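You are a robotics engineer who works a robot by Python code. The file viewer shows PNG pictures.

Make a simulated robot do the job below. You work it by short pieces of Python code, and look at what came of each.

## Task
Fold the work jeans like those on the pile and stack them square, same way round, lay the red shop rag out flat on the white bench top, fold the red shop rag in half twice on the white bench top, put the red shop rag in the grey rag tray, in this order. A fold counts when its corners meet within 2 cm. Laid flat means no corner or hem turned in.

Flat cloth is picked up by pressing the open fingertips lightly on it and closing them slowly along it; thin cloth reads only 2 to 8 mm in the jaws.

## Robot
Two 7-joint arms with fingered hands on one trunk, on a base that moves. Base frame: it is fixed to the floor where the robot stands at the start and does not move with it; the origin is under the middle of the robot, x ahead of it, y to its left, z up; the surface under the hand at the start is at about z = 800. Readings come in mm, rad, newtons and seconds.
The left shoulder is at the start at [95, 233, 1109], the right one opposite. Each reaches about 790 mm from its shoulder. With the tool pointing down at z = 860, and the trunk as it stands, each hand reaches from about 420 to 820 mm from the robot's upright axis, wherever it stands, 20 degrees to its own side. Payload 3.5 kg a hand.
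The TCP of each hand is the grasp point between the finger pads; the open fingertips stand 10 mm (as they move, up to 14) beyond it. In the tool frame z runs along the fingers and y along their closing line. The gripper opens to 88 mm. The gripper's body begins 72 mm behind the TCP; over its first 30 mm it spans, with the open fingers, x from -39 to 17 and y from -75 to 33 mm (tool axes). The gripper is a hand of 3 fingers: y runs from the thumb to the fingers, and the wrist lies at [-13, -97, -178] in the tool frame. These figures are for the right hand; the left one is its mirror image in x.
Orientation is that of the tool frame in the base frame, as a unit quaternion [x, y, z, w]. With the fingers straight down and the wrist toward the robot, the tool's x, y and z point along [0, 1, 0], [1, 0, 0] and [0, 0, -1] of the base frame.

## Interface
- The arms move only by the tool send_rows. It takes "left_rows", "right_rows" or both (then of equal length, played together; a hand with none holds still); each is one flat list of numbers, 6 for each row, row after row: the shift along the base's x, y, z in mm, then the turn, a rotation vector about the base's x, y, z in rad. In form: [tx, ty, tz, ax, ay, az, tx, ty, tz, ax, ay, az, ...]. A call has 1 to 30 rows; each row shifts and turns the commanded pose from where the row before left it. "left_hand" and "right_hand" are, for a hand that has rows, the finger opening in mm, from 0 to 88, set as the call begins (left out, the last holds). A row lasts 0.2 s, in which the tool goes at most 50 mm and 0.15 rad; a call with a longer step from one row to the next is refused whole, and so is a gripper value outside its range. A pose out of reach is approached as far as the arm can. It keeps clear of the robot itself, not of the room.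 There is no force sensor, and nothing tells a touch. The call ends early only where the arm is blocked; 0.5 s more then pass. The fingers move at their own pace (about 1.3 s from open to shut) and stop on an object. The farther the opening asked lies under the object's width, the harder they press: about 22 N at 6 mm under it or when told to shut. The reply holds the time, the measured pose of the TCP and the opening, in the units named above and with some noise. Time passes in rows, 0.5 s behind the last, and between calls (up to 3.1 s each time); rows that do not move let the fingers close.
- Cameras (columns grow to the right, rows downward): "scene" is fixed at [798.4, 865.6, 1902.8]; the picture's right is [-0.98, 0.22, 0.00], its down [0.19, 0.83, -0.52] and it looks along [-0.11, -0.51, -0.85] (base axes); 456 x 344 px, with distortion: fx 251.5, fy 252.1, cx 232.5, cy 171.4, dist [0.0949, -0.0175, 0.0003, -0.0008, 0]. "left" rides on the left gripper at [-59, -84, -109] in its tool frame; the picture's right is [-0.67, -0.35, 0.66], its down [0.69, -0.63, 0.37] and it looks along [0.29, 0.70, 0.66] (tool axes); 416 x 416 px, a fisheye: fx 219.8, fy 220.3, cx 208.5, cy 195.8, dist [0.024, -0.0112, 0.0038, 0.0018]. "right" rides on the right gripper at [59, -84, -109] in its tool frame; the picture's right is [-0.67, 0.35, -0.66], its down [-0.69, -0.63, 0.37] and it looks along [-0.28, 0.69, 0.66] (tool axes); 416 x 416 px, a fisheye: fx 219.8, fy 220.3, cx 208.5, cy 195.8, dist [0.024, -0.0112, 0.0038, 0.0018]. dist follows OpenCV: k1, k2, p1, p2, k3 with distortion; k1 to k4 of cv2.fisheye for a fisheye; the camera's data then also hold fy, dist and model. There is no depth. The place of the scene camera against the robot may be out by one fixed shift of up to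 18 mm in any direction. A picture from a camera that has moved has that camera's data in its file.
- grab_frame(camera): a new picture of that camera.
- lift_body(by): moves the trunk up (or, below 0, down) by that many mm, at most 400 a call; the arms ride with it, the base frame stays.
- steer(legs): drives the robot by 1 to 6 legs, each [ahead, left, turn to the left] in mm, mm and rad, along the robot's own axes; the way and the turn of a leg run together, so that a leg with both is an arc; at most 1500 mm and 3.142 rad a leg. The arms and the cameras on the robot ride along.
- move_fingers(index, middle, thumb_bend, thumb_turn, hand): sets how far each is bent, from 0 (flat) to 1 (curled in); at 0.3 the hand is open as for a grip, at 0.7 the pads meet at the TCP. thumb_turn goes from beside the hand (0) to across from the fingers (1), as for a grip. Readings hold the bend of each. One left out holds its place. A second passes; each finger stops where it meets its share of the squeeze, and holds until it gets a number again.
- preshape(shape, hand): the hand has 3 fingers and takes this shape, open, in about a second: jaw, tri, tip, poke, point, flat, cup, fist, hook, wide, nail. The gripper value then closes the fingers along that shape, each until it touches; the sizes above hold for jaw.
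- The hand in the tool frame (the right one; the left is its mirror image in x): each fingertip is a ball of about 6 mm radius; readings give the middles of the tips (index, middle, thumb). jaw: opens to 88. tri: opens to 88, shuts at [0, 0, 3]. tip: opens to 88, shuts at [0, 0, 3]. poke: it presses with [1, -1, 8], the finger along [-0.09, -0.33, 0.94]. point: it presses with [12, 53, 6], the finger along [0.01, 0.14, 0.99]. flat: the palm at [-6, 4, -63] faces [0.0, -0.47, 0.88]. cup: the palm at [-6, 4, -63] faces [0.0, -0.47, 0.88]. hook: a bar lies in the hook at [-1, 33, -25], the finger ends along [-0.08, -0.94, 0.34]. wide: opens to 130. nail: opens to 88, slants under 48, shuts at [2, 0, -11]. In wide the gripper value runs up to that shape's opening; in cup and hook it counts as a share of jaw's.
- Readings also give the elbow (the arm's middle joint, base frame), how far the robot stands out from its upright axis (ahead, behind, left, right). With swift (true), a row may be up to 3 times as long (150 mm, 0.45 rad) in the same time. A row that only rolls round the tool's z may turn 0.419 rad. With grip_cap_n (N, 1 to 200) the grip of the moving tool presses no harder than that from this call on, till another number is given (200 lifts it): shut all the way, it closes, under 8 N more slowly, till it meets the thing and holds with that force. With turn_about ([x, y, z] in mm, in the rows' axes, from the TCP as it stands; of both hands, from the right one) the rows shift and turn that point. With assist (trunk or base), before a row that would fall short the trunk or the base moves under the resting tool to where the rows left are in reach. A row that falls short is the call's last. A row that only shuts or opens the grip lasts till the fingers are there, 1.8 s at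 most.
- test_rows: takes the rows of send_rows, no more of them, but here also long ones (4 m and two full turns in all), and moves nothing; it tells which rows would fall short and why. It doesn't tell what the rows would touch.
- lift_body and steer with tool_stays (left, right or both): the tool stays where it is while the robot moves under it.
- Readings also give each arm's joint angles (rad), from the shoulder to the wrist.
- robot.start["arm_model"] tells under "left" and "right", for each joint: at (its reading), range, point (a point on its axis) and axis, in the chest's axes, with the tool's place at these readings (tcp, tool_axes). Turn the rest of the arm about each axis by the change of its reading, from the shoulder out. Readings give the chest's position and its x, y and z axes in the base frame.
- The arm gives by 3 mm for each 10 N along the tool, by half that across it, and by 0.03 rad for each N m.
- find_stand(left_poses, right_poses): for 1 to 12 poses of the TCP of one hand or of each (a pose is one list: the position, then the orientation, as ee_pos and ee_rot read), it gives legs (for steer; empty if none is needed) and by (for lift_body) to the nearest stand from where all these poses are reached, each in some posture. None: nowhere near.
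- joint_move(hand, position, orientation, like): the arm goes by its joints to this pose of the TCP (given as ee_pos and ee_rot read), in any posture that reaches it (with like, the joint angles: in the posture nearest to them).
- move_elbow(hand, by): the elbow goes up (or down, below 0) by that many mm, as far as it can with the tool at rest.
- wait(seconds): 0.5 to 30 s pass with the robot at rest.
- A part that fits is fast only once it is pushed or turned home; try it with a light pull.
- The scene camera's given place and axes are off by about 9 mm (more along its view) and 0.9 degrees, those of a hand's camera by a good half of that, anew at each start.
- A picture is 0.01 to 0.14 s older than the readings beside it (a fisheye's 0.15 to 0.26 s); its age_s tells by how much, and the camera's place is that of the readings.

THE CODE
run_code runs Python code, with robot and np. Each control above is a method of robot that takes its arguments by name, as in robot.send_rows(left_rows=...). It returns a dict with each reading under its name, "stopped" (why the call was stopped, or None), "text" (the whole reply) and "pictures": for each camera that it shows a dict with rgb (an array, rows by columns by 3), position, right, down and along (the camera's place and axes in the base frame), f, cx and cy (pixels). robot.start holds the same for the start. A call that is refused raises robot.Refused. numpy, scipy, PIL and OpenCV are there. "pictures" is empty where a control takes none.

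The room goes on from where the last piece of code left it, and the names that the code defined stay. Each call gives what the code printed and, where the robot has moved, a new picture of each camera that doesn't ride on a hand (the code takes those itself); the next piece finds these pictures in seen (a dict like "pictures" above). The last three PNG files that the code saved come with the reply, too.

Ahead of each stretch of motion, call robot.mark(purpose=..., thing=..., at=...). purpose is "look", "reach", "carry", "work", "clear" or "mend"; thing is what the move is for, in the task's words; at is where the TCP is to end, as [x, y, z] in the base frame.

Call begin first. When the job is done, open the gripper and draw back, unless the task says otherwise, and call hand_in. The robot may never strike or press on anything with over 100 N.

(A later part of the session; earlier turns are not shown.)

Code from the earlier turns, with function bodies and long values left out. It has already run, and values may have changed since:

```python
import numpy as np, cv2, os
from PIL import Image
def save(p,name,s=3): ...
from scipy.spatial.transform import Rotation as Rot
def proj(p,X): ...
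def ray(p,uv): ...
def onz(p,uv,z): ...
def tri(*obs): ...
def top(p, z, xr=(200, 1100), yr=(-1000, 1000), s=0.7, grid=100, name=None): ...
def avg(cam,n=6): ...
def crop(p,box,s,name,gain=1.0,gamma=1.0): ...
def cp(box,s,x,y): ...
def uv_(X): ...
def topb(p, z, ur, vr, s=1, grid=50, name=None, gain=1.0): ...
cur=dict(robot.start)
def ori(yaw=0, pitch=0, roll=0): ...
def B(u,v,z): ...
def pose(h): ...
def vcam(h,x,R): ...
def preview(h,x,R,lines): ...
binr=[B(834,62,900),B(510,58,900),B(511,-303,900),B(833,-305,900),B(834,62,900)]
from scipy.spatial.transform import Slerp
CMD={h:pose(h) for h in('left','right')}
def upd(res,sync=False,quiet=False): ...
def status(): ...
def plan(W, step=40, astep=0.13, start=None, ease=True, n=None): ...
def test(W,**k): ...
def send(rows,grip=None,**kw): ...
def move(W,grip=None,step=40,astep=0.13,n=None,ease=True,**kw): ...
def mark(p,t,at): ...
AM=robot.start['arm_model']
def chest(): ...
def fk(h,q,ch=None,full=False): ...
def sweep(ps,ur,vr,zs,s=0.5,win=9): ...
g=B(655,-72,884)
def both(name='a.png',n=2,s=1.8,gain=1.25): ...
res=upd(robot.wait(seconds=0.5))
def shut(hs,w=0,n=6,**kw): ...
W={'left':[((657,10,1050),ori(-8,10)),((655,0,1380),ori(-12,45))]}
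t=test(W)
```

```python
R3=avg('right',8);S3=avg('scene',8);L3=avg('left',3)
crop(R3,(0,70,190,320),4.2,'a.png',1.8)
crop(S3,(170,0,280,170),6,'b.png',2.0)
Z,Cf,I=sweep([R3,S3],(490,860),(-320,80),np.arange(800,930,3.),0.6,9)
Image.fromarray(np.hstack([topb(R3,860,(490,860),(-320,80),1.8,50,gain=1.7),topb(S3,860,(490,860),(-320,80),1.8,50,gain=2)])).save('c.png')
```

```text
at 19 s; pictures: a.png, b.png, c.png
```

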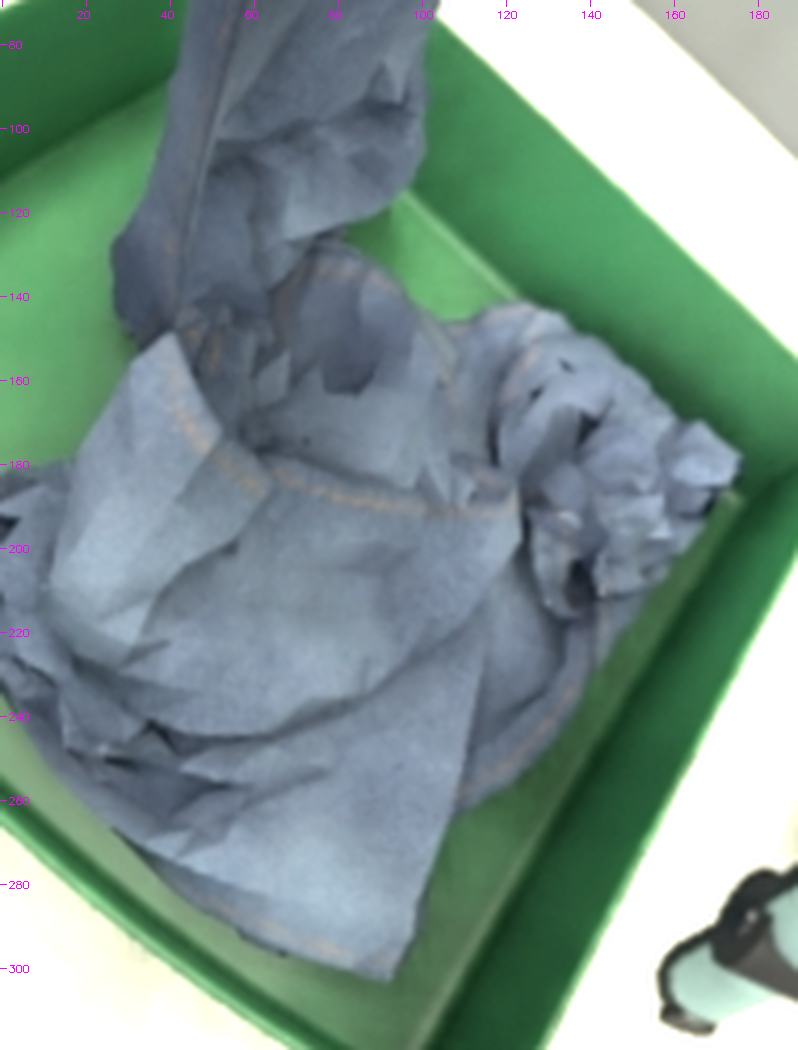

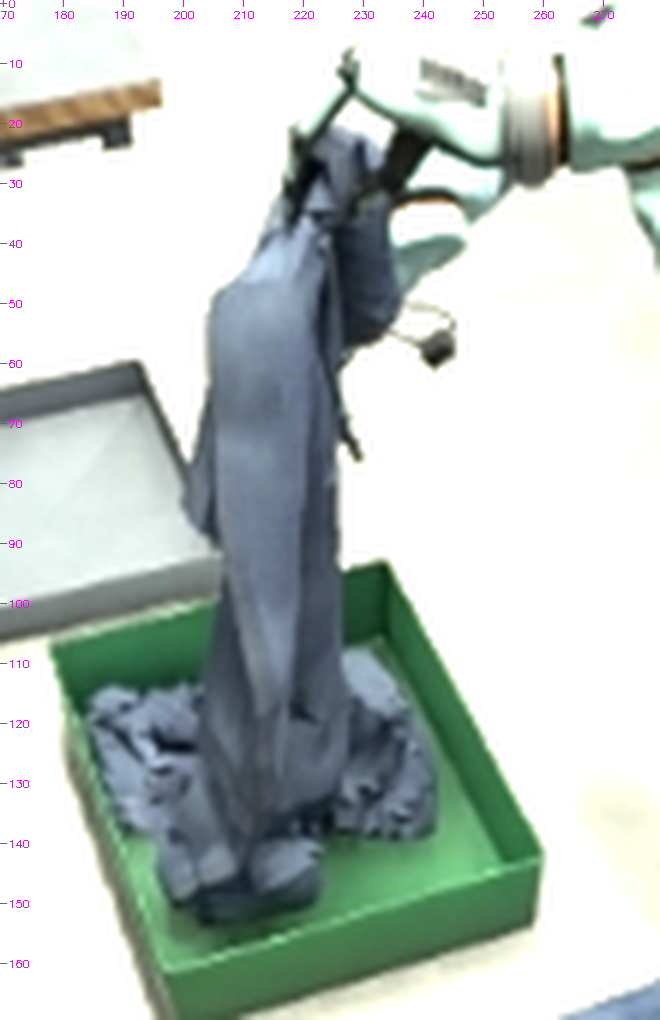

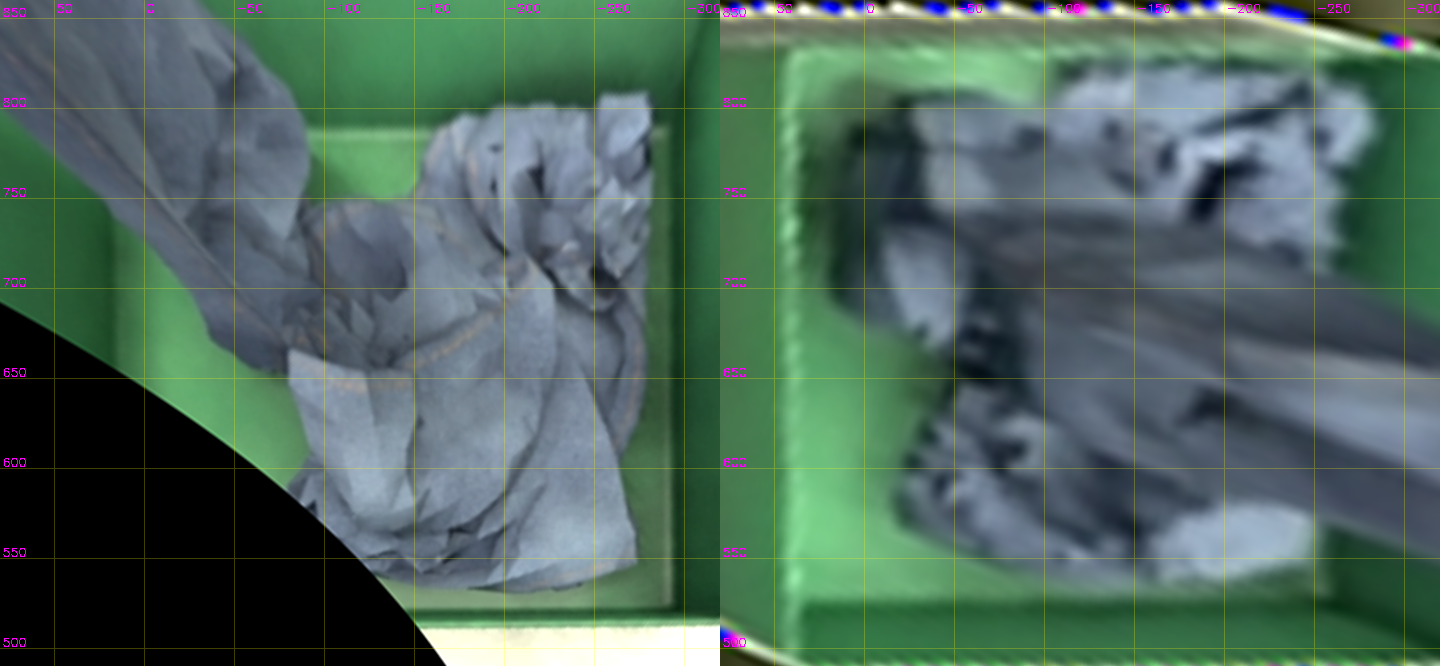

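```python
for z,p in[(1600,85),(1640,95),(1680,105)]:
    test({'left':[((630,20,z),ori(-18,p))]})
print(robot.find_stand(left_poses=[[620,20,1850]+list(ori(-18,105).as_quat())]))
```

```text
7 rows: every row is in reach
left fingertips at the last pose, as now bent (base frame): [[631.0, 12.0, 1608.0], [638.0, 27.0, 1604.0], [630.0, 20.0, 1587.0]]
8 rows: every row is in reach
left fingertips at the last pose, as now bent (base frame): [[630.0, 13.0, 1648.0], [637.0, 28.0, 1644.0], [633.0, 19.0, 1627.0]]
10 rows: left hand would fall short: row 9, 10 (row 9: the arm is stretched; short by 7.0 mm and 0.017 rad; the last pose is in reach with the trunk moved by 150.0 mm; with assist the robot looks for a place from which the rows are in reach)
left fingertips at the last pose, as now bent (base frame): [[629.0, 13.0, 1688.0], [637.0, 27.0, 1685.0], [635.0, 18.0, 1668.0]]
{'stopped': None, 'text': 'legs: [[75.0, -75.0, 0.0], [0.0, 0.0, -0.524]]\nby: 200.0', 'legs': [[75.0, -75.0, 0.0], [0.0, 0.0, -0.524]], 'by': 200.0, 'pictures': {}}
at 19 s; pictures: scene
```

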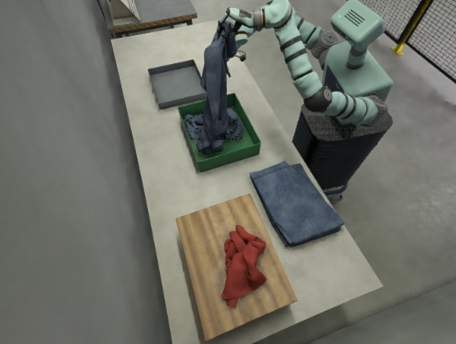

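```python
W={'left':[((630,20,1640),ori(-18,95))]}
mark('carry','work jeans',W['left'][-1][0])
move(W,step=35); status(); print(cur['left_bend'],cur['left_fingertips'])
upd(robot.wait(seconds=0.5))
La,Ra=both(gain=1.5); S=avg('scene',4); crop(S,(150,0,300,180),5,'b.png',1.8); crop(Ra,(0,0,200,320),3.3,'c.png',1.8)
```

```text
left [ 632.4   17.7 1644.3] bench [ 629.1  -67.2 1644.3] w 0.0 err [ 2.4 -2.3  4.3] 0.009 elbow [315.5, 197.4, 1319.9] q [ 2.42  0.5  -0.76  0.58  0.24 -0.41  1.13]
right [ 639.3 -190.9 1051.4] bench [ 608.  -274.8 1051.4] w 87.3 err [-0.7 -0.9  1.4] 0.007 elbow [323.3, -403.4, 1210.8] q [ 1.94  1.14 -1.43  1.54 -2.09  1.36 -2.7 ]
t 21.3 base [3.6, -1.4, 0.002] trunk [-175.0, 280.0] chest [35.3, -0.6, 1098.3]
[0.68, 0.7, 0.63, 1.0] [[-5.5, 5.3, 3.8], [10.6, 1.8, 6.4], [-0.2, -15.2, 3.1]]
at 24 s; pictures: scene, a.png, b.png, c.png
```

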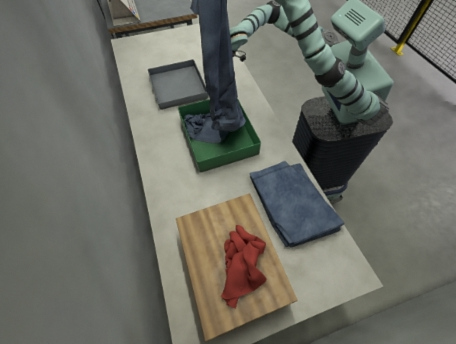

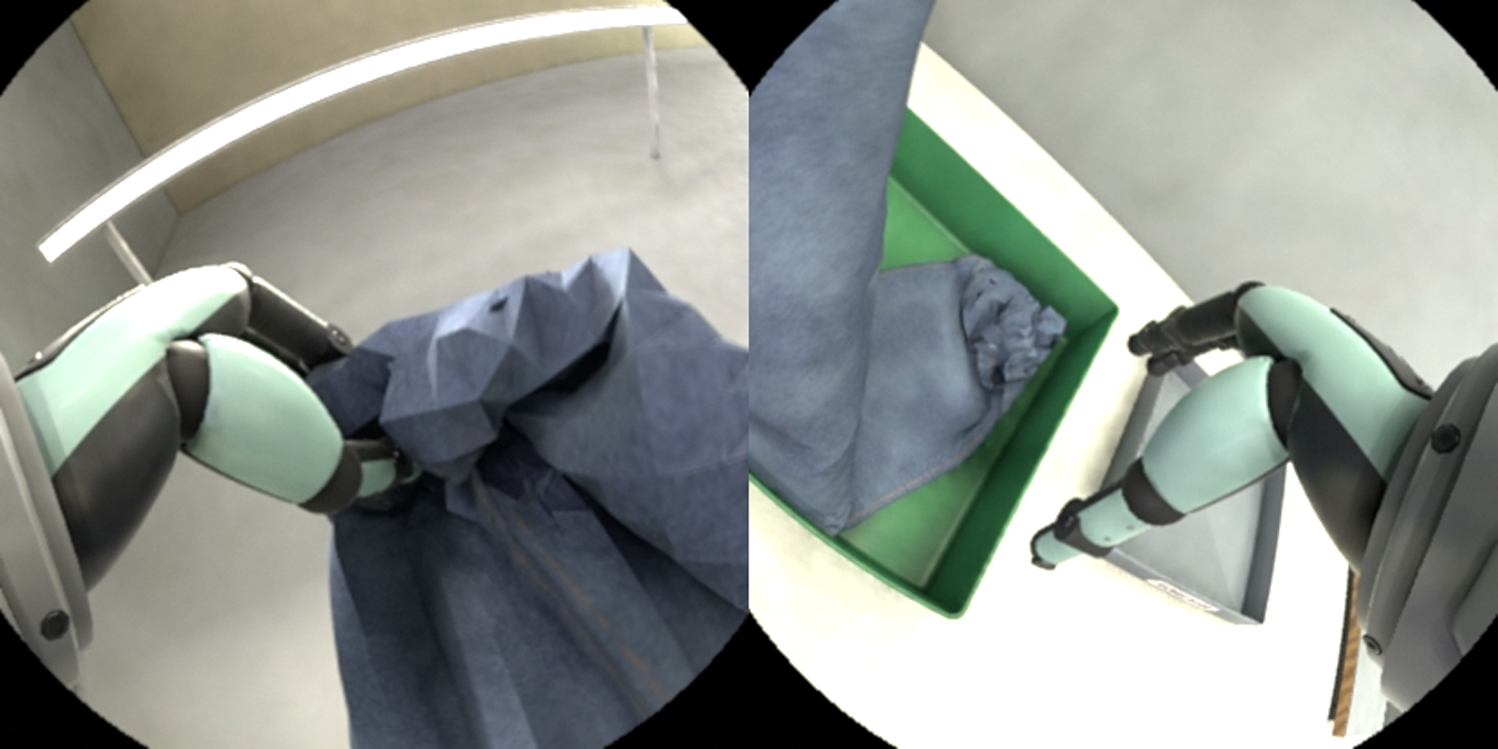

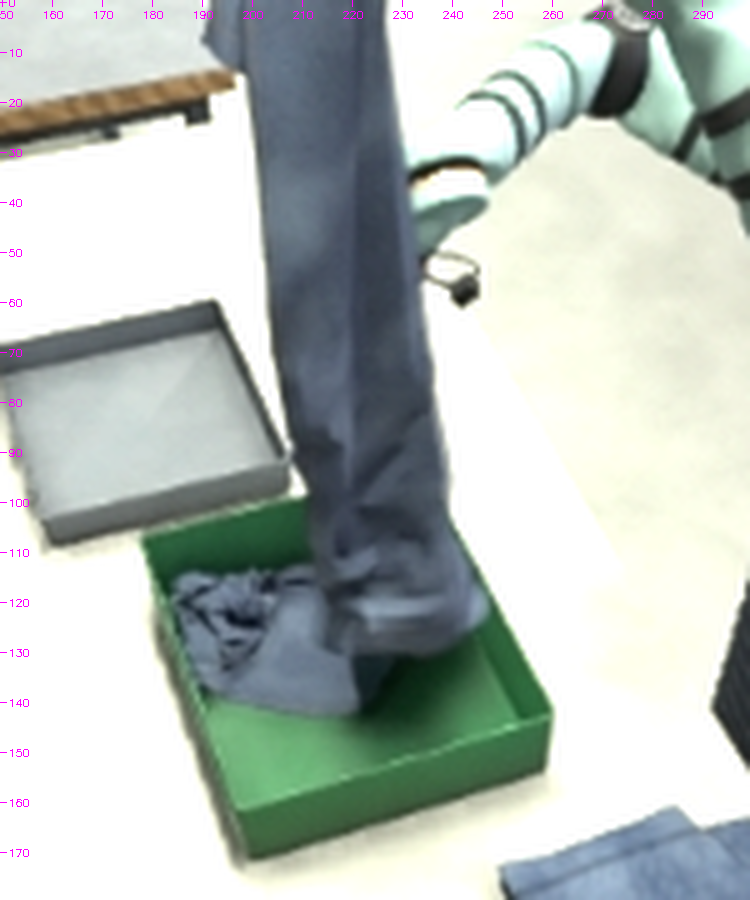

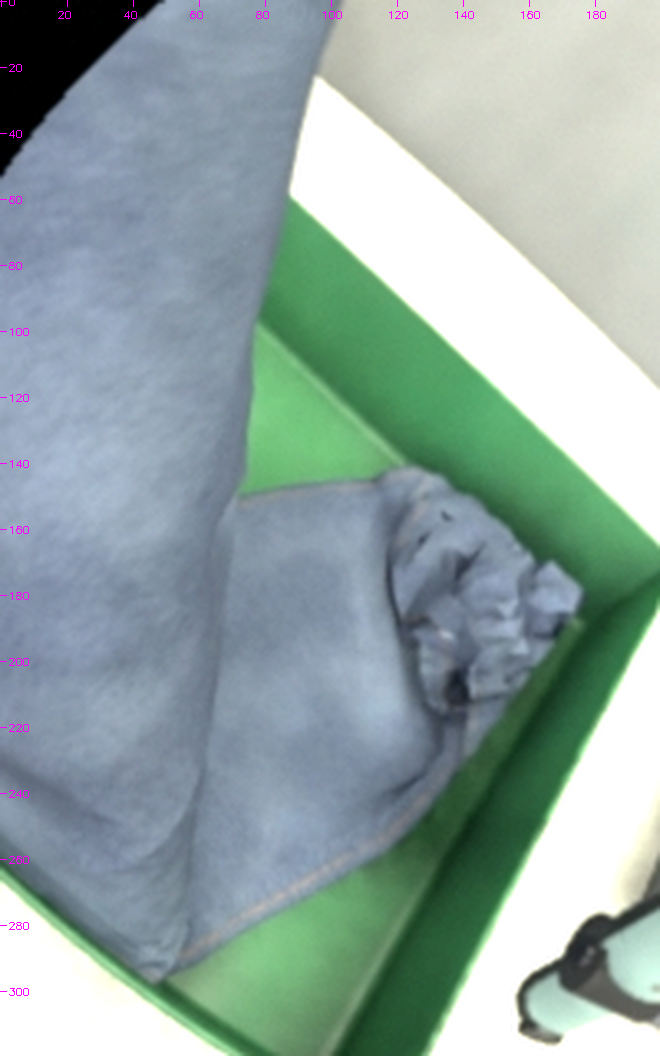

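```python
ln=[[(630,20,1640),(630,20,850)],[(530,20,1500),(530,20,850)],[(730,20,1500),(730,20,850)],binr]
C=[((580,-400,1260),ori(50,45)),((560,-350,1300),ori(35,45)),((520,-330,1280),ori(45,50))]
Image.fromarray(np.hstack([preview('right',*c,ln) for c in C])).save('a.png')
for c in C: test({'right':[c]})
```

```text
10 rows: right hand would fall short: row 4, 5, 6, 7, 8, 9, 10 (row 4: joint 7 at its end (1 is at the shoulder); short by 12.0 mm and 0.052 rad; another posture of the arm reaches the last pose; with assist the robot looks for a place from which the rows are in reach)
right fingertips at the last pose, as now bent (base frame): [[597.0, -369.0, 1295.0], [608.0, -377.0, 1295.0], [555.0, -426.0, 1226.0]]
9 rows: right hand would fall short: row 5, 6, 7, 8, 9 (row 5: joint 7 at its end (1 is at the shoulder); short by 9.0 mm and 0.035 rad; another posture of the arm reaches the last pose; with assist the robot looks for a place from which the rows are in reach)
right fingertips at the last pose, as now bent (base frame): [[584.0, -325.0, 1335.0], [594.0, -336.0, 1335.0], [529.0, -370.0, 1266.0]]
10 rows: right hand would fall short: row 6, 7, 8, 9, 10 (row 6: joint 7 at its end (1 is at the shoulder); short by 33.0 mm and 0.122 rad; another posture of the arm reaches the last pose; with assist the robot looks for a place from which the rows are in reach)
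right fingertips at the last pose, as now bent (base frame): [[538.0, -304.0, 1319.0], [549.0, -313.0, 1319.0], [496.0, -353.0, 1244.0]]
at 26 s; pictures: scene, a.png
```

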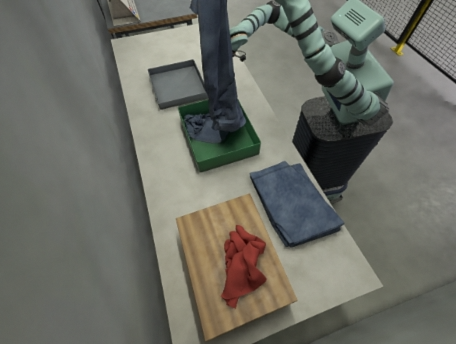

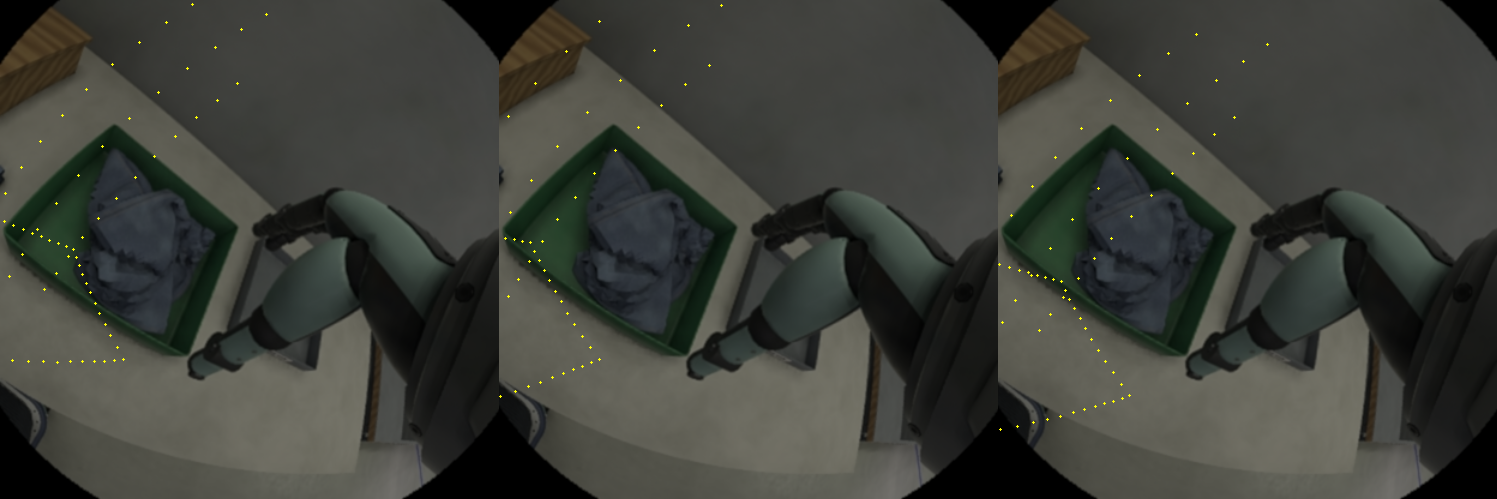

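```python
LIM=np.array(AM['left']['range'])
def ik(h,x,R,q0,ch=None,it=120,pull=0.0):
    q=np.array(q0,float);Rm=R.as_matrix();x=np.asarray(x,float)
    for k in range(it):
        p,Rt,pts,axs=fk(h,q,ch,True)
        e=np.r_[(x-p)/300,Rot.from_matrix(Rm@Rt.T).as_rotvec()]
        J=np.vstack([np.cross(axs,p-pts).T/300,axs.T])
        if np.linalg.norm(e)<2e-3 and k>(25 if pull else 0): break
        Jp=J.T@np.linalg.inv(J@J.T+0.003*np.eye(6)); dq=Jp@e
        if pull and k<25:
            mid=LIM.mean(1);hw=(LIM[:,1]-LIM[:,0])/2; g=-((q-mid)/hw)**3
            dq+=(np.eye(7)-Jp@J)@g*pull
        dq*=min(1,0.35/max(abs(dq).max(),1e-9)); q=np.clip(q+dq,LIM[:,0]+0.02,LIM[:,1]-0.02)
    p,Rt=fk(h,q,ch)
    return q,np.linalg.norm(x-p),Rot.from_matrix(Rm@Rt.T).magnitude()
qa=np.array(cur['right_joint angles']);qb=np.array([1.67,0.82,-0.97,1.46,1.62,-1.74,1.4])
for x,o in[((580,-400,1260),(50,45)),((600,-200,860),(0,0)),((600,-200,860),(45,0)),((600,-200,860),(80,0)),((600,-200,860),(-45,0)),((550,-200,860),(0,45)),((550,-200,860),(60,45)),((550,-200,1500),(0,90)),((550,-200,1500),(60,90)),((500,-500,860),(0,0)),((500,-500,860),(80,30))]:
    a=ik('right',x,ori(*o),qa,pull=0.3);b=ik('right',x,ori(*o),qb,pull=0.3)
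    print(x,o,'A',a[0].round(1),round(a[1]),round(a[2],2),'  B',b[0].round(1),round(b[1]),round(b[2],2))
```

```text
(580, -400, 1260) (50, 45) A [ 1.5  1.3 -0.2  0.8 -1.6  1.7 -3. ] 47 1.51   B [ 1.3  1.1  0.3  1.1  2.3 -1.9 -0. ] 0 0.0
(600, -200, 860) (0, 0) A [ 1.8  1.1 -1.8  1.8 -2.4  1.  -2. ] 0 0.0   B [ 1.2  1.  -1.   1.8  1.2 -1.5  1.5] 0 0.0
(600, -200, 860) (45, 0) A [ 1.6  1.2 -1.6  1.6 -1.6  0.7 -3. ] 14 0.43   B [ 1.1  1.  -0.7  1.6  1.7 -1.2  0.2] 0 0.0
(600, -200, 860) (80, 0) A [ 1.4  0.8 -1.   0.9 -1.6  1.4 -3. ] 55 1.74   B [ 1.1  0.8 -0.5  1.2  2.1 -1.7 -0.4] 0 0.0
(600, -200, 860) (-45, 0) A [ 2.   0.8 -2.   1.6 -2.3  1.4 -1.4] 0 0.0   B [ 1.5  0.9 -1.4  1.6  1.5 -1.9  2.5] 0 0.0
(550, -200, 860) (0, 45) A [ 2.5 -0.4 -2.5  2.4 -2.8  1.5  0.4] 221 0.57   B [ 0.4  0.7 -0.5  2.2 -0.2 -1.1  1.5] 0 0.0
(550, -200, 860) (60, 45) A [ 1.2  1.3 -1.5  1.7 -2.3 -0.7 -2.3] 0 0.0   B [ 1.   1.3 -1.3  1.7  0.3  0.6  0.7] 0 0.0
(550, -200, 1500) (0, 90) A [ 2.9  1.3 -2.2  1.9 -2.8  1.2 -1.5] 130 0.53   B [ 1.7  1.  -0.4  1.8  0.5 -1.3  1.2] 0 0.0
(550, -200, 1500) (60, 90) A [ 1.6  0.8  0.1  1.3 -1.6  0.9 -3. ] 24 0.73   B [ 1.7  0.6  0.3  1.3  1.8 -1.1 -0. ] 0 0.0
(500, -500, 860) (0, 0) A [ 1.   1.8 -1.2  1.8 -1.7  0.6 -2.9] 0 0.0   B [ 0.5  1.8 -0.7  1.7  1.7 -0.6  0.5] 0 0.0
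(500, -500, 860) (80, 30) A [ 1.1  1.1 -1.2  0.2 -1.3  2.5  0.1] 7 0.01   B [ 1.1  1.   0.3  0.2  2.7 -2.8 -0.7] 7 0.02
at 26 s; pictures: none, as the robot has not moved
```

```python
xt=(560,-400,1270);Rt=ori(50,45)
for q0 in [qb,[1.6,1.1,-0.8,1.4,1.5,-1.2,0.4],[1.8,1.2,-1.3,1.4,1.0,-0.8,0.8]]:
    q,e,a=ik('right',xt,Rt,q0);print(q.round(2),round(e),round(a,2))
    for s in np.linspace(0,1,7):
        p,R,pts,_=fk('right',qa+(q-qa)*s,full=True);print('   ',p.round(),pts[6].round(),(p+R@np.array([59,-84,-109])).round())
```

```text
[ 1.25  1.44 -0.14  1.13  2.71 -1.52 -0.25] 0 0.0
    [ 634. -192. 1054.] [ 572. -210. 1188.] [ 546. -141. 1164.]
    [ 623.  -97. 1163.] [ 573. -220. 1229.] [ 560. -163. 1281.]
    [ 652. -154. 1339.] [ 577. -270. 1286.] [ 594. -290. 1360.]
    [ 698. -333. 1405.] [ 579. -356. 1319.] [ 612. -426. 1326.]
    [ 713. -460. 1330.] [ 567. -435. 1317.] [ 587. -471. 1250.]
    [ 670. -453. 1252.] [ 535. -483. 1309.] [ 520. -453. 1238.]
    [ 560. -400. 1270.] [ 480. -515. 1320.] [ 427. -467. 1288.]
[ 1.28  1.5  -0.29  1.13  2.81 -1.45 -0.33] 0 0.0
    [ 634. -192. 1054.] [ 572. -210. 1188.] [ 546. -141. 1164.]
    [ 622. -102. 1156.] [ 573. -225. 1225.] [ 562. -167. 1277.]
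    [ 655. -159. 1326.] [ 578. -277. 1278.] [ 597. -295. 1352.]
    [ 702. -337. 1391.] [ 580. -363. 1310.] [ 613. -433. 1318.]
    [ 714. -465. 1319.] [ 567. -441. 1309.] [ 586. -479. 1242.]
    [ 668. -457. 1245.] [ 535. -487. 1303.] [ 519. -459. 1232.]
    [ 560. -400. 1270.] [ 480. -515. 1320.] [ 427. -467. 1288.]
[ 1.3   1.53 -0.34  1.13  2.84 -1.43 -0.36] 0 0.0
    [ 634. -192. 1054.] [ 572. -210. 1188.] [ 546. -141. 1164.]
    [ 622. -104. 1154.] [ 573. -226. 1223.] [ 562. -169. 1275.]
    [ 655. -161. 1322.] [ 578. -280. 1276.] [ 598. -297. 1350.]
    [ 703. -338. 1387.] [ 580. -365. 1307.] [ 614. -435. 1316.]
    [ 714. -466. 1315.] [ 567. -443. 1306.] [ 585. -481. 1240.]
    [ 668. -459. 1242.] [ 534. -488. 1302.] [ 518. -461. 1230.]
    [ 560. -400. 1270.] [ 480. -515. 1320.] [ 427. -467. 1288.]
at 26 s; pictures: none, as the robot has not moved
```

```python
def jmove(h,x,R,like=None):
    a=dict(hand=h,position=[float(v) for v in x],orientation=[float(v) for v in R.as_quat()])
    if like is not None: a['like']=[float(v) for v in like]
    res=upd(robot.joint_move(**a)); CMD[h]=(np.array(x,float),R) if not res.get('stopped') else pose(h); return res
xt=np.array((570,-380,1270));Rt=ori(45,45)
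q,e,a=ik('right',xt,Rt,qb,pull=0.3);print(q.round(2),e,a)
W={'right':[((610,-380,1130),ori(-12,5))]}
t=test(W)
if 'every row' in t:
    mark('look','work jeans',xt)
    move(W); 
    qa=np.array(cur['right_joint angles'])
    ys=[fk('right',qa+(q-qa)*s)[0].round() for s in np.linspace(0,1,7)];print(ys)
    if max(p[1] for p in ys)<-200:
        res=jmove('right',xt,Rt,q)
    status()
    R4=avg('right',5);crop(R4,(0,0,416,416),2.6,'a.png',1.6)
```

```text
[ 1.24  1.15  0.27  1.27  2.25 -1.72  0.07] 0.003955346960690399 1.59851987464106e-05
7 rows: every row is in reach
right fingertips at the last pose, as now bent (base frame): [[657.0, -386.0, 1135.0], [655.0, -399.0, 1134.0], [559.0, -370.0, 1127.0]]
[array([ 604., -380., 1136.]), array([ 616., -221., 1253.]), array([ 594., -212., 1435.]), array([ 608., -348., 1518.]), array([ 655., -454., 1440.]), array([ 655., -435., 1322.]), array([ 569., -381., 1270.])]
left [ 632.4   17.4 1644.3] bench [ 629.   -67.5 1644.3] w 0.0 err [ 2.4 -2.6  4.3] 0.006 elbow [311.2, 196.0, 1320.6] q [ 2.45  0.5  -0.79  0.54  0.26 -0.4   1.13]
right [ 569.1 -381.5 1269.5] bench [ 512.9 -454.3 1269.5] w 88.0 err [-0.9 -1.5 -0.5] 0.006 elbow [320.8, -264.2, 1309.6] q [ 2.47  0.55  1.98  1.3   0.27 -2.72 -0.46]
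t 34.3 base [3.6, -1.4, 0.002] trunk [-175.0, 280.0] chest [38.2, -0.9, 1093.6]
at 35 s; pictures: scene, a.png
```

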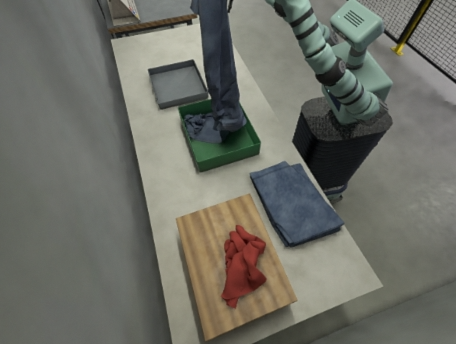

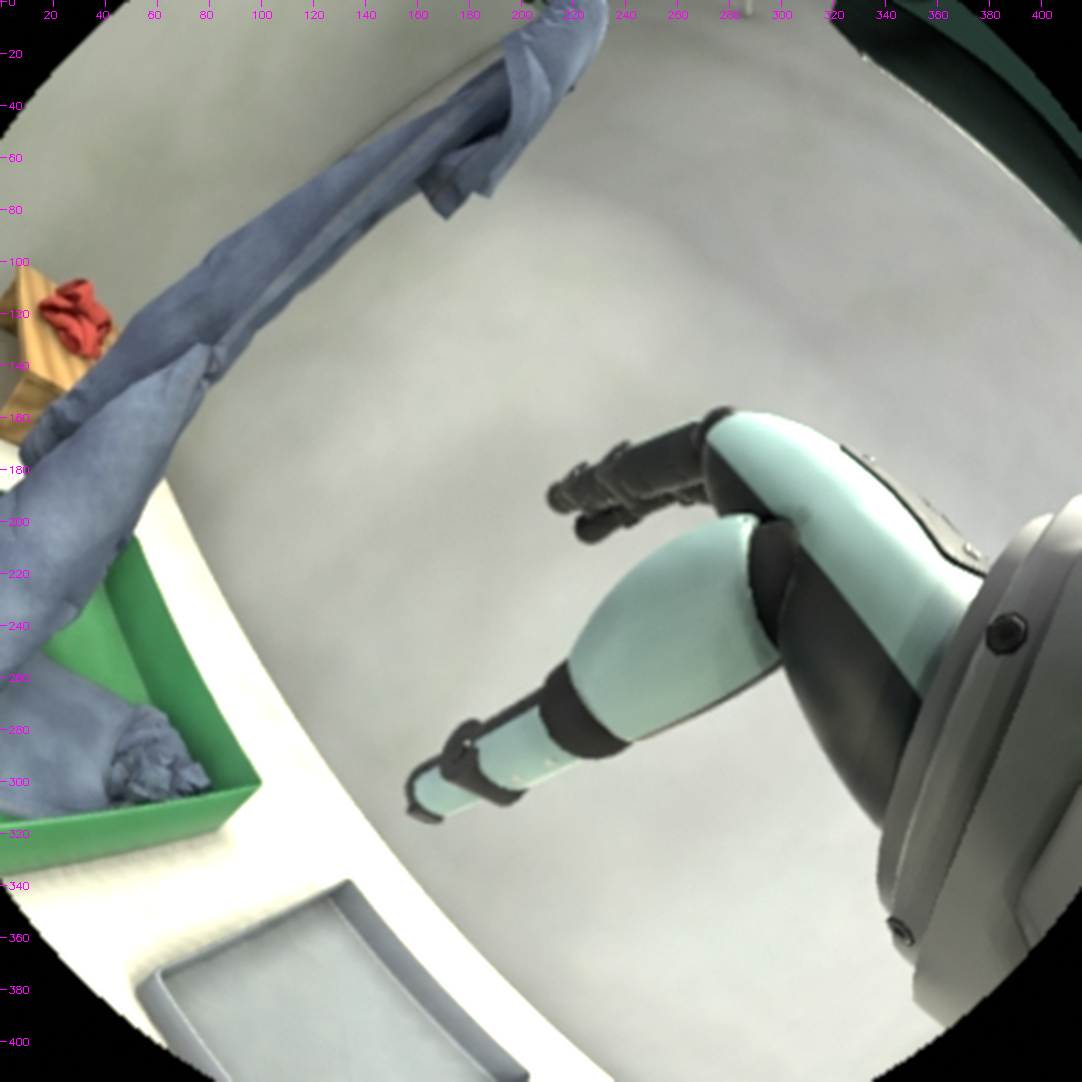

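```python
def vert(p,c,az,w=(-300,300),zr=(800,1700),s=1.0,grid=100,gain=1.5):
    # view on the vertical plane through c (xy), seen looking along azimuth az (deg); horizontal coordinate = to the right
    a=np.radians(az);rt=np.array([np.sin(a),-np.cos(a),0])
    hs=np.arange(w[0],w[1],1/s);zs=np.arange(zr[1],zr[0],-1/s);H,Zz=np.meshgrid(hs,zs)
    Wd=np.array([c[0],c[1],0])+H[...,None]*rt+Zz[...,None]*np.array([0,0,1.])
    uv=proj(p,Wd).astype(np.float32);im=cv2.remap(np.clip(np.asarray(p['rgb'])*gain,0,255).astype(np.uint8),uv[...,0],uv[...,1],cv2.INTER_CUBIC)
    for z in range(int(np.ceil(zr[0]/grid)*grid),zr[1],grid):
        r=int((zr[1]-z)*s);cv2.line(im,(0,r),(12,r),(255,0,255),1);cv2.putText(im,str(z),(14,r+4),0,0.4,(255,0,255),1)
    for hh in range(int(np.ceil(w[0]/grid)*grid),w[1],grid):
        cc=int((hh-w[0])*s);cv2.line(im,(cc,0),(cc,10),(255,0,255),1);cv2.putText(im,str(hh),(cc+2,20),0,0.4,(255,0,255),1)
    return im
S4=avg('scene',10);R4=avg('right',8)
Image.fromarray(np.hstack([vert(R4,(630,10),68,gain=1.9,s=1.1),vert(S4,(630,10),-101,gain=2.2,s=1.1)])).save('a.png')
crop(R4,(0,100,110,280),6,'b.png',1.9)
print(cur['right_joint angles'],R4['position'])
```

```text
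[2.466, 0.553, 1.976, 1.299, 0.272, -2.721, -0.464] [ 433.3 -436.9 1289.2]
at 35 s; pictures: a.png, b.png
```

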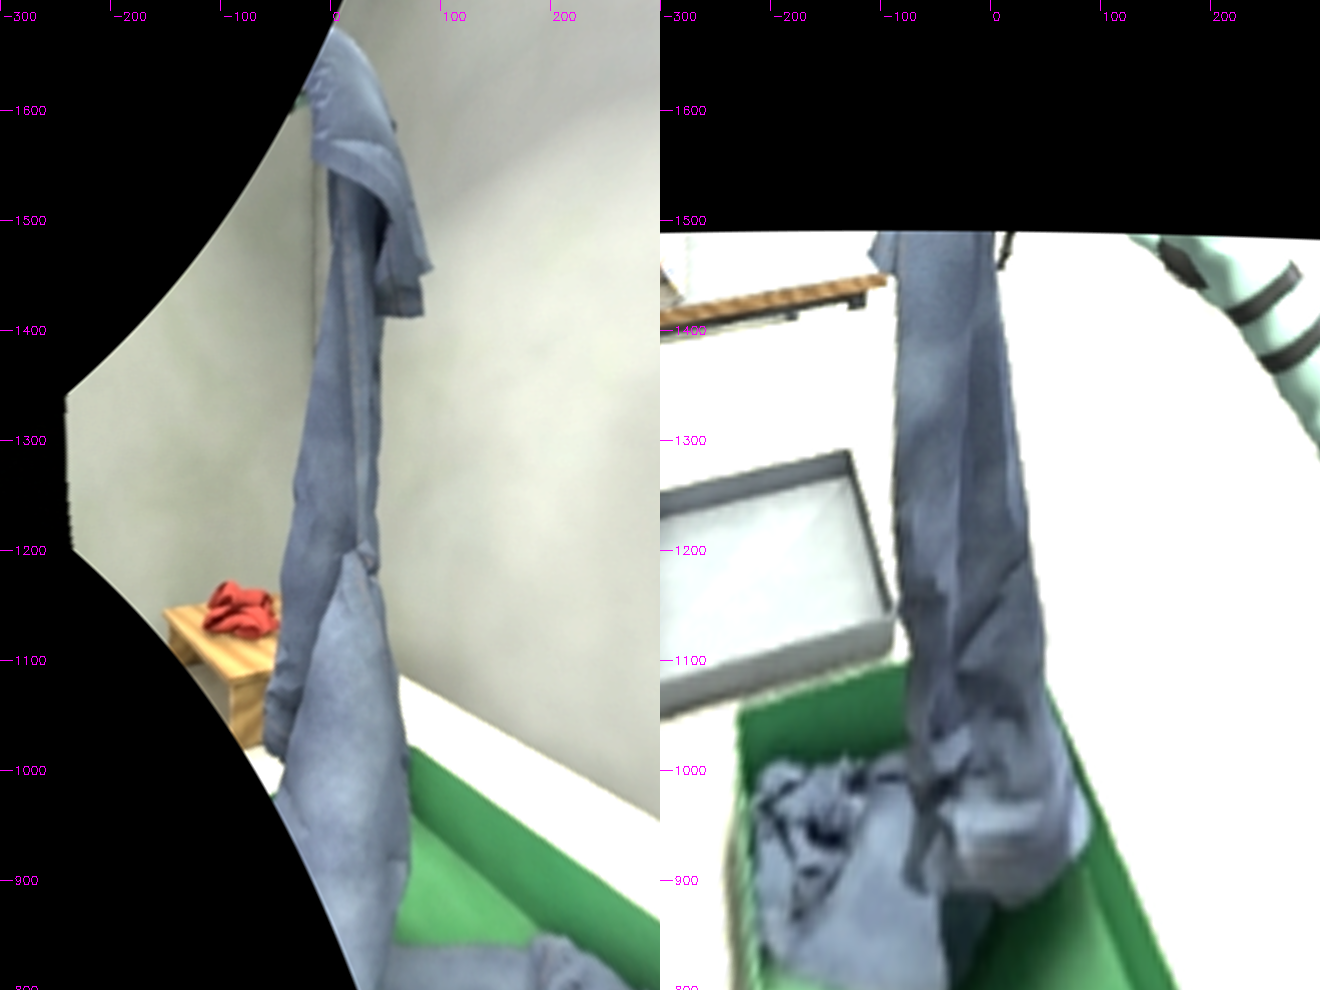

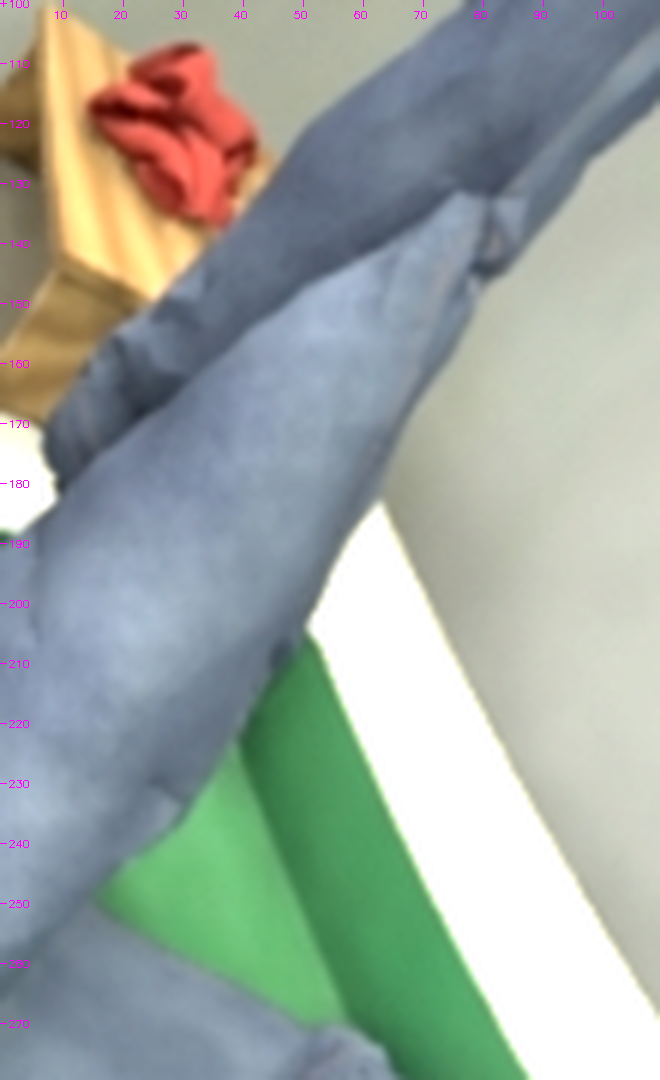

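```python
mark('reach','work jeans',pose('right')[0])
res=upd(robot.move_elbow(hand='right',by=-250)); status()
mark('carry','work jeans',pose('left')[0]+[0,0,280])
res=upd(robot.lift_body(by=280),sync=True); status(); print(cur['chest axes'],cur['stands out'])
R5=avg('right',5);S5=avg('scene',6)
x=pose('left')[0]
Image.fromarray(np.hstack([vert(R5,x,68,zr=(800,1950),gain=1.9,s=0.9),vert(S5,x,-101,zr=(800,1950),gain=2.2,s=0.9)])).save('a.png')
```

```text
left [ 632.5   18.  1644.2] bench [ 629.2  -66.9 1644.2] w 0.0 err [ 2.5 -2.   4.2] 0.006 elbow [316.5, 197.9, 1320.6] q [ 2.43  0.5  -0.78  0.57  0.25 -0.41  1.15]
right [ 570.8 -380.1 1269.4] bench [ 514.7 -453.2 1269.4] w 88.0 err [ 0.8 -0.1 -0.6] 0.007 elbow [326.3, -262.4, 1303.9] q [ 2.44  0.54  1.95  1.3   0.37 -2.78 -0.4 ]
t 35.8 base [3.6, -1.4, 0.002] trunk [-175.0, 280.0] chest [37.6, -1.3, 1096.1]
left [ 635.9   18.5 1691.3] bench [ 632.6  -66.9 1691.3] w 0.0 err [0. 0. 0.] 0.0 elbow [280.0, 164.5, 1383.5] q [ 2.43  0.39 -0.81  0.28  0.16 -0.21  1.17]
right [ 573.4 -379.  1319.5] bench [ 517.4 -452.4 1319.5] w 88.0 err [0. 0. 0.] 0.0 elbow [322.7, -265.8, 1343.8] q [ 2.29  0.52  1.94  1.22  0.4  -2.7  -0.41]
t 37.1 base [3.6, -1.4, 0.002] trunk [-227.0, 228.0] chest [18.0, 0.6, 1150.5]
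[[0.9898, 0.0001, -0.1424], [-0.0001, 1.0, 0.0004], [0.1424, -0.0004, 0.9898]] [653.0, 230.0, 298.0, 577.0]
at 39 s; pictures: scene, a.png
```

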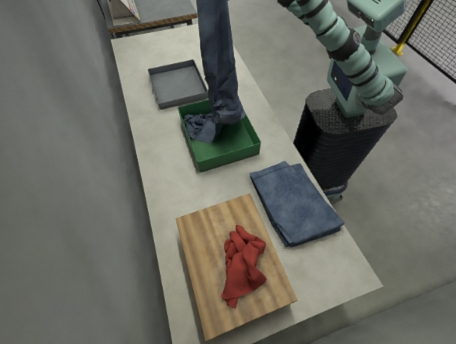

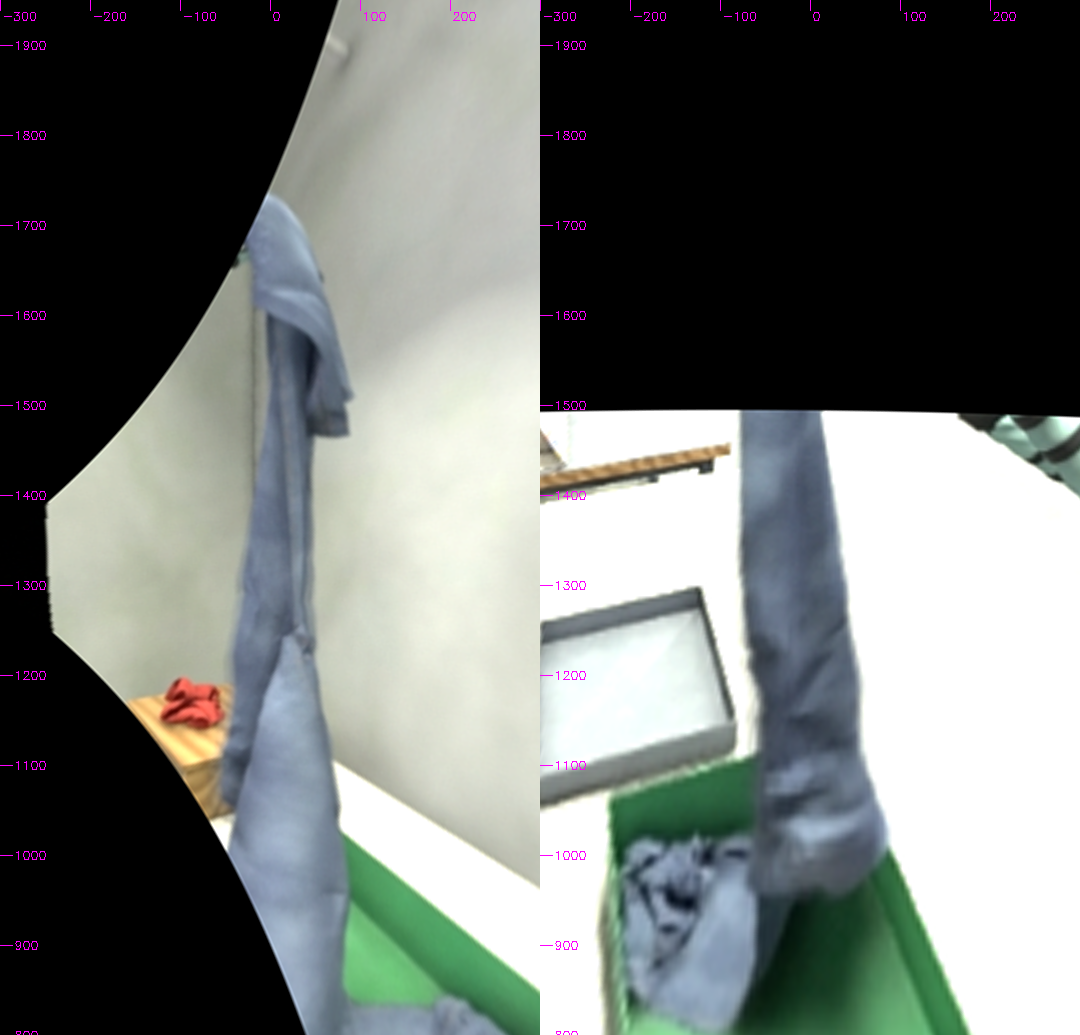

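```python
print(res['text'][:400])
ql=np.array(cur['left_joint angles']);qr=np.array(cur['right_joint angles'])
ch_hi=(np.array([-25.,0,1378]),np.eye(3))
for x,o in[((520,170,1680),(45,100)),((500,190,1680),(55,100)),((500,150,1690),(50,110)),((480,200,1690),(60,110))]:
    print(x,o,[np.round(v,2) for v in ik('left',x,ori(*o),ql,pull=0.2)],[np.round(v,2) for v in ik('left',np.array(x)+[0,0,228],ori(*o),ql,ch=ch_hi,pull=0.2)])
    test({'left':[(x,ori(*o))]})
for x,o in[((570,-200,1080),(45,45)),((540,-220,1050),(45,45))]:
    q,e,a=ik('right',x,ori(*o),qb,pull=0.3);print(q.round(2),e,a,[fk('right',qr+(q-qr)*s)[0].round() for s in np.linspace(0,1,7)])
```

```text
t: 37.1
left_ee_pos: [635.9, 18.5, 1691.3]
left_ee_rot: [0.548, 0.398, 0.43, 0.597]
left_gripper_width: 0.0
left_shape: jaw
left_bend: [0.68, 0.7, 0.63, 1.0]
left_fingertips: [[-5.5, 5.3, 3.8], [10.6, 1.8, 6.4], [-0.2, -15.2, 3.1]]
left_joint angles: [2.429, 0.391, -0.813, 0.283, 0.155, -0.211, 1.173]
left_elbow: [280.0, 164.5, 1383.5]
left hand out of reach, approached as far as the arm can: row 
(520, 170, 1680) (45, 100) [array([ 2.13,  0.51, -0.49,  1.13, -0.33, -1.43,  0.98]), np.float64(0.0), np.float64(0.0)] [array([ 2.03,  0.46, -0.57,  0.91, -0.38, -1.33,  1.13]), np.float64(0.0), np.float64(0.0)]
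10 rows: every row is in reach
left fingertips at the last pose, as now bent (base frame): [[519.0, 169.0, 1689.0], [510.0, 182.0, 1685.0], [517.0, 175.0, 1668.0]]
(500, 190, 1680) (55, 100) [array([ 2.13,  0.52, -0.51,  1.13, -0.39, -1.51,  0.93]), np.float64(0.0), np.float64(0.0)] [array([ 2.03,  0.47, -0.59,  0.92, -0.43, -1.44,  1.09]), np.float64(0.0), np.float64(0.0)]
11 rows: every row is in reach
left fingertips at the last pose, as now bent (base frame): [[500.0, 190.0, 1689.0], [488.0, 201.0, 1686.0], [496.0, 196.0, 1669.0]]
(500, 150, 1690) (50, 110) [array([ 2.11,  0.51, -0.54,  1.16, -0.52, -1.34,  0.97]), np.float64(0.0), np.float64(0.0)] [array([ 2.  ,  0.45, -0.6 ,  0.95, -0.59, -1.28,  1.14]), np.float64(0.0), np.float64(0.0)]
11 rows: every row is in reach
left fingertips at the last pose, as now bent (base frame): [[499.0, 148.0, 1700.0], [488.0, 161.0, 1697.0], [498.0, 157.0, 1680.0]]
(480, 200, 1690) (60, 110) [array([ 2.07,  0.61, -0.55,  1.24, -0.51, -1.4 ,  0.87]), np.float64(0.0), np.float64(0.0)] [array([ 1.96,  0.55, -0.61,  1.04, -0.57, -1.35,  1.04]), np.float64(0.0), np.float64(0.0)]
12 rows: every row is in reach
left fingertips at the last pose, as now bent (base frame): [[479.0, 200.0, 1700.0], [467.0, 210.0, 1697.0], [477.0, 208.0, 1680.0]]
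[ 0.7   1.18 -0.36  1.9   1.76 -0.5  -0.15] 0.0130845333353064 6.257874579855166e-05 [array([ 569., -379., 1322.]), array([ 545., -531., 1349.]), array([ 495., -596., 1424.]), array([ 494., -537., 1490.]), array([ 554., -401., 1456.]), array([ 601., -272., 1297.]), array([ 570., -200., 1080.])]
[ 1.03  1.58 -1.07  2.    0.8   0.17  0.66] 0.005799389823624826 3.4838104162615186e-05 [array([ 569., -379., 1322.]), array([ 504., -570., 1388.]), array([ 403., -634., 1519.]), array([ 394., -523., 1633.]), array([ 508., -337., 1581.]), array([ 602., -223., 1333.]), array([ 540., -220., 1050.])]
at 43 s; pictures: scene
```

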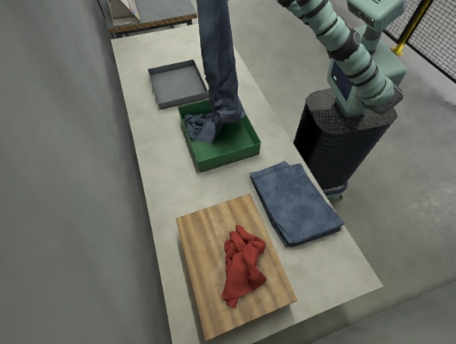

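```python
W={'left':[((520,150,1690),ori(48,102))],'right':[((600,-230,1120),ori(30,48))]}
t=test(W)
if 'every row' in t:
    mark('reach','work jeans',W['right'][0][0])
    move(W,step=30,astep=0.1); status()
    res=upd(robot.move_elbow(hand='right',by=-300)); print(res['text'].split('\n')[-3:]); status()
```

```text
10 rows: right hand would fall short: row 9, 10 (row 9: the arm would meet the robot's body; short by 23.0 mm and 0.017 rad; another posture of the arm reaches the last pose; with assist the robot looks for a place from which the rows are in reach)
left fingertips at the last pose, as now bent (base frame): [[519.0, 149.0, 1700.0], [509.0, 162.0, 1696.0], [517.0, 156.0, 1679.0]]
right fingertips at the last pose, as now bent (base frame): [[624.0, -209.0, 1157.0], [632.0, -221.0, 1157.0], [569.0, -247.0, 1084.0]]
at 43 s; pictures: scene
```

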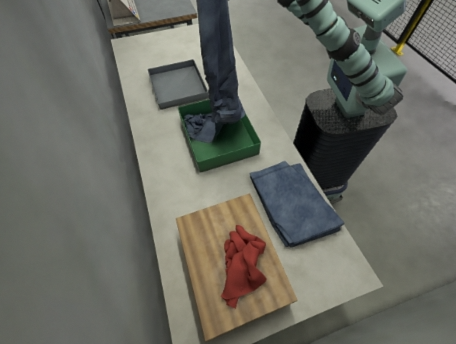

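```python
def track(h,q,path,ch=None):
    for x,R in path: q,e,a=ik(h,x,R,q,ch)
    return q,e,a
def line(a,b,n=10):
    sl=Slerp([0,1],Rot.concatenate([a[1],b[1]])); return [(np.array(a[0])*(1-s)+np.array(b[0])*s,sl(s)) for s in np.linspace(0,1,n+1)[1:]]
def swivel(h,q,x,R,n=40):
    out=[];prev=None
    for i in range(n):
        p,Rt,pts,axs=fk(h,q,None,True);J=np.vstack([np.cross(axs,p-pts).T/300,axs.T]);nv=np.linalg.svd(J)[2][-1]
        if prev is None: nv*=-np.sign(nv[2])
        elif nv@prev<0: nv=-nv
        prev=nv;q,e,a=ik(h,x,R,q+0.15*nv)
        if i%4==0: out.append((q.round(1).tolist(),pts[3].round().tolist()))
    return out
for x,o in[((640,-250,1230),(15,55)),((620,-280,1250),(20,60))]:
    q,e,a=track('right',qr,line(pose('right'),(x,ori(*o))));print(x,o)
    for s in swivel('right',q,x,ori(*o)): print('  ',s)
    test({'right':[(x,ori(*o))]})
```

```text
(640, -250, 1230) (15, 55)
   ([1.8, -0.3, 1.6, 1.9, 0.5, -1.8, -0.7], [328.0, -65.0, 1175.0])
   ([1.5, -0.2, 1.2, 1.9, 0.7, -1.8, -0.4], [338.0, -95.0, 1105.0])
   ([1.3, -0.1, 0.8, 1.9, 0.8, -1.7, -0.1], [342.0, -152.0, 1041.0])
   ([1.1, 0.2, 0.5, 1.9, 0.9, -1.5, 0.2], [334.0, -239.0, 1000.0])
   ([1.0, 0.6, 0.2, 1.9, 0.9, -1.3, 0.5], [313.0, -339.0, 1001.0])
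   ([1.0, 0.9, -0.1, 1.9, 0.9, -1.0, 0.7], [284.0, -424.0, 1045.0])
   ([1.1, 1.2, -0.4, 1.9, 0.8, -0.8, 1.1], [256.0, -474.0, 1112.0])
   ([1.3, 1.4, -0.8, 1.9, 0.6, -0.6, 1.4], [237.0, -491.0, 1174.0])
   ([1.6, 1.5, -1.2, 1.9, 0.4, -0.6, 1.7], [225.0, -491.0, 1220.0])
   ([1.9, 1.5, -1.6, 1.9, 0.2, -0.5, 1.9], [218.0, -485.0, 1256.0])
6 rows: right hand would fall short: row 5, 6 (row 5: the arm would meet the robot's body; short by 10.0 mm and 0.035 rad; another posture of the arm reaches the last pose; with assist the robot looks for a place from which the rows are in reach)
right fingertips at the last pose, as now bent (base frame): [[664.0, -239.0, 1272.0], [669.0, -252.0, 1272.0], [610.0, -258.0, 1191.0]]
(620, -280, 1250) (20, 60)
   ([2.0, -0.2, 1.7, 1.9, 0.7, -2.1, -0.7], [340.0, -92.0, 1218.0])
   ([1.7, -0.2, 1.4, 1.9, 0.9, -2.0, -0.4], [352.0, -111.0, 1140.0])
   ([1.4, -0.0, 1.0, 1.9, 1.0, -1.8, -0.2], [354.0, -160.0, 1067.0])
   ([1.1, 0.2, 0.6, 1.9, 1.1, -1.6, 0.1], [341.0, -240.0, 1012.0])
   ([0.9, 0.5, 0.3, 1.9, 1.1, -1.3, 0.2], [312.0, -336.0, 996.0])
   ([0.9, 0.9, 0.1, 1.9, 1.1, -0.9, 0.5], [273.0, -425.0, 1026.0])
   ([0.9, 1.2, -0.2, 1.9, 1.0, -0.6, 0.7], [236.0, -483.0, 1087.0])
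   ([1.0, 1.4, -0.5, 1.9, 0.7, -0.4, 1.1], [211.0, -506.0, 1147.0])
   ([1.2, 1.5, -0.7, 1.9, 0.4, -0.4, 1.4], [198.0, -511.0, 1190.0])
   ([1.4, 1.6, -1.1, 1.9, 0.2, -0.3, 1.8], [190.0, -509.0, 1220.0])
5 rows: every row is in reach
right fingertips at the last pose, as now bent (base frame): [[639.0, -267.0, 1294.0], [645.0, -280.0, 1294.0], [594.0, -289.0, 1208.0]]
at 43 s; pictures: scene
```

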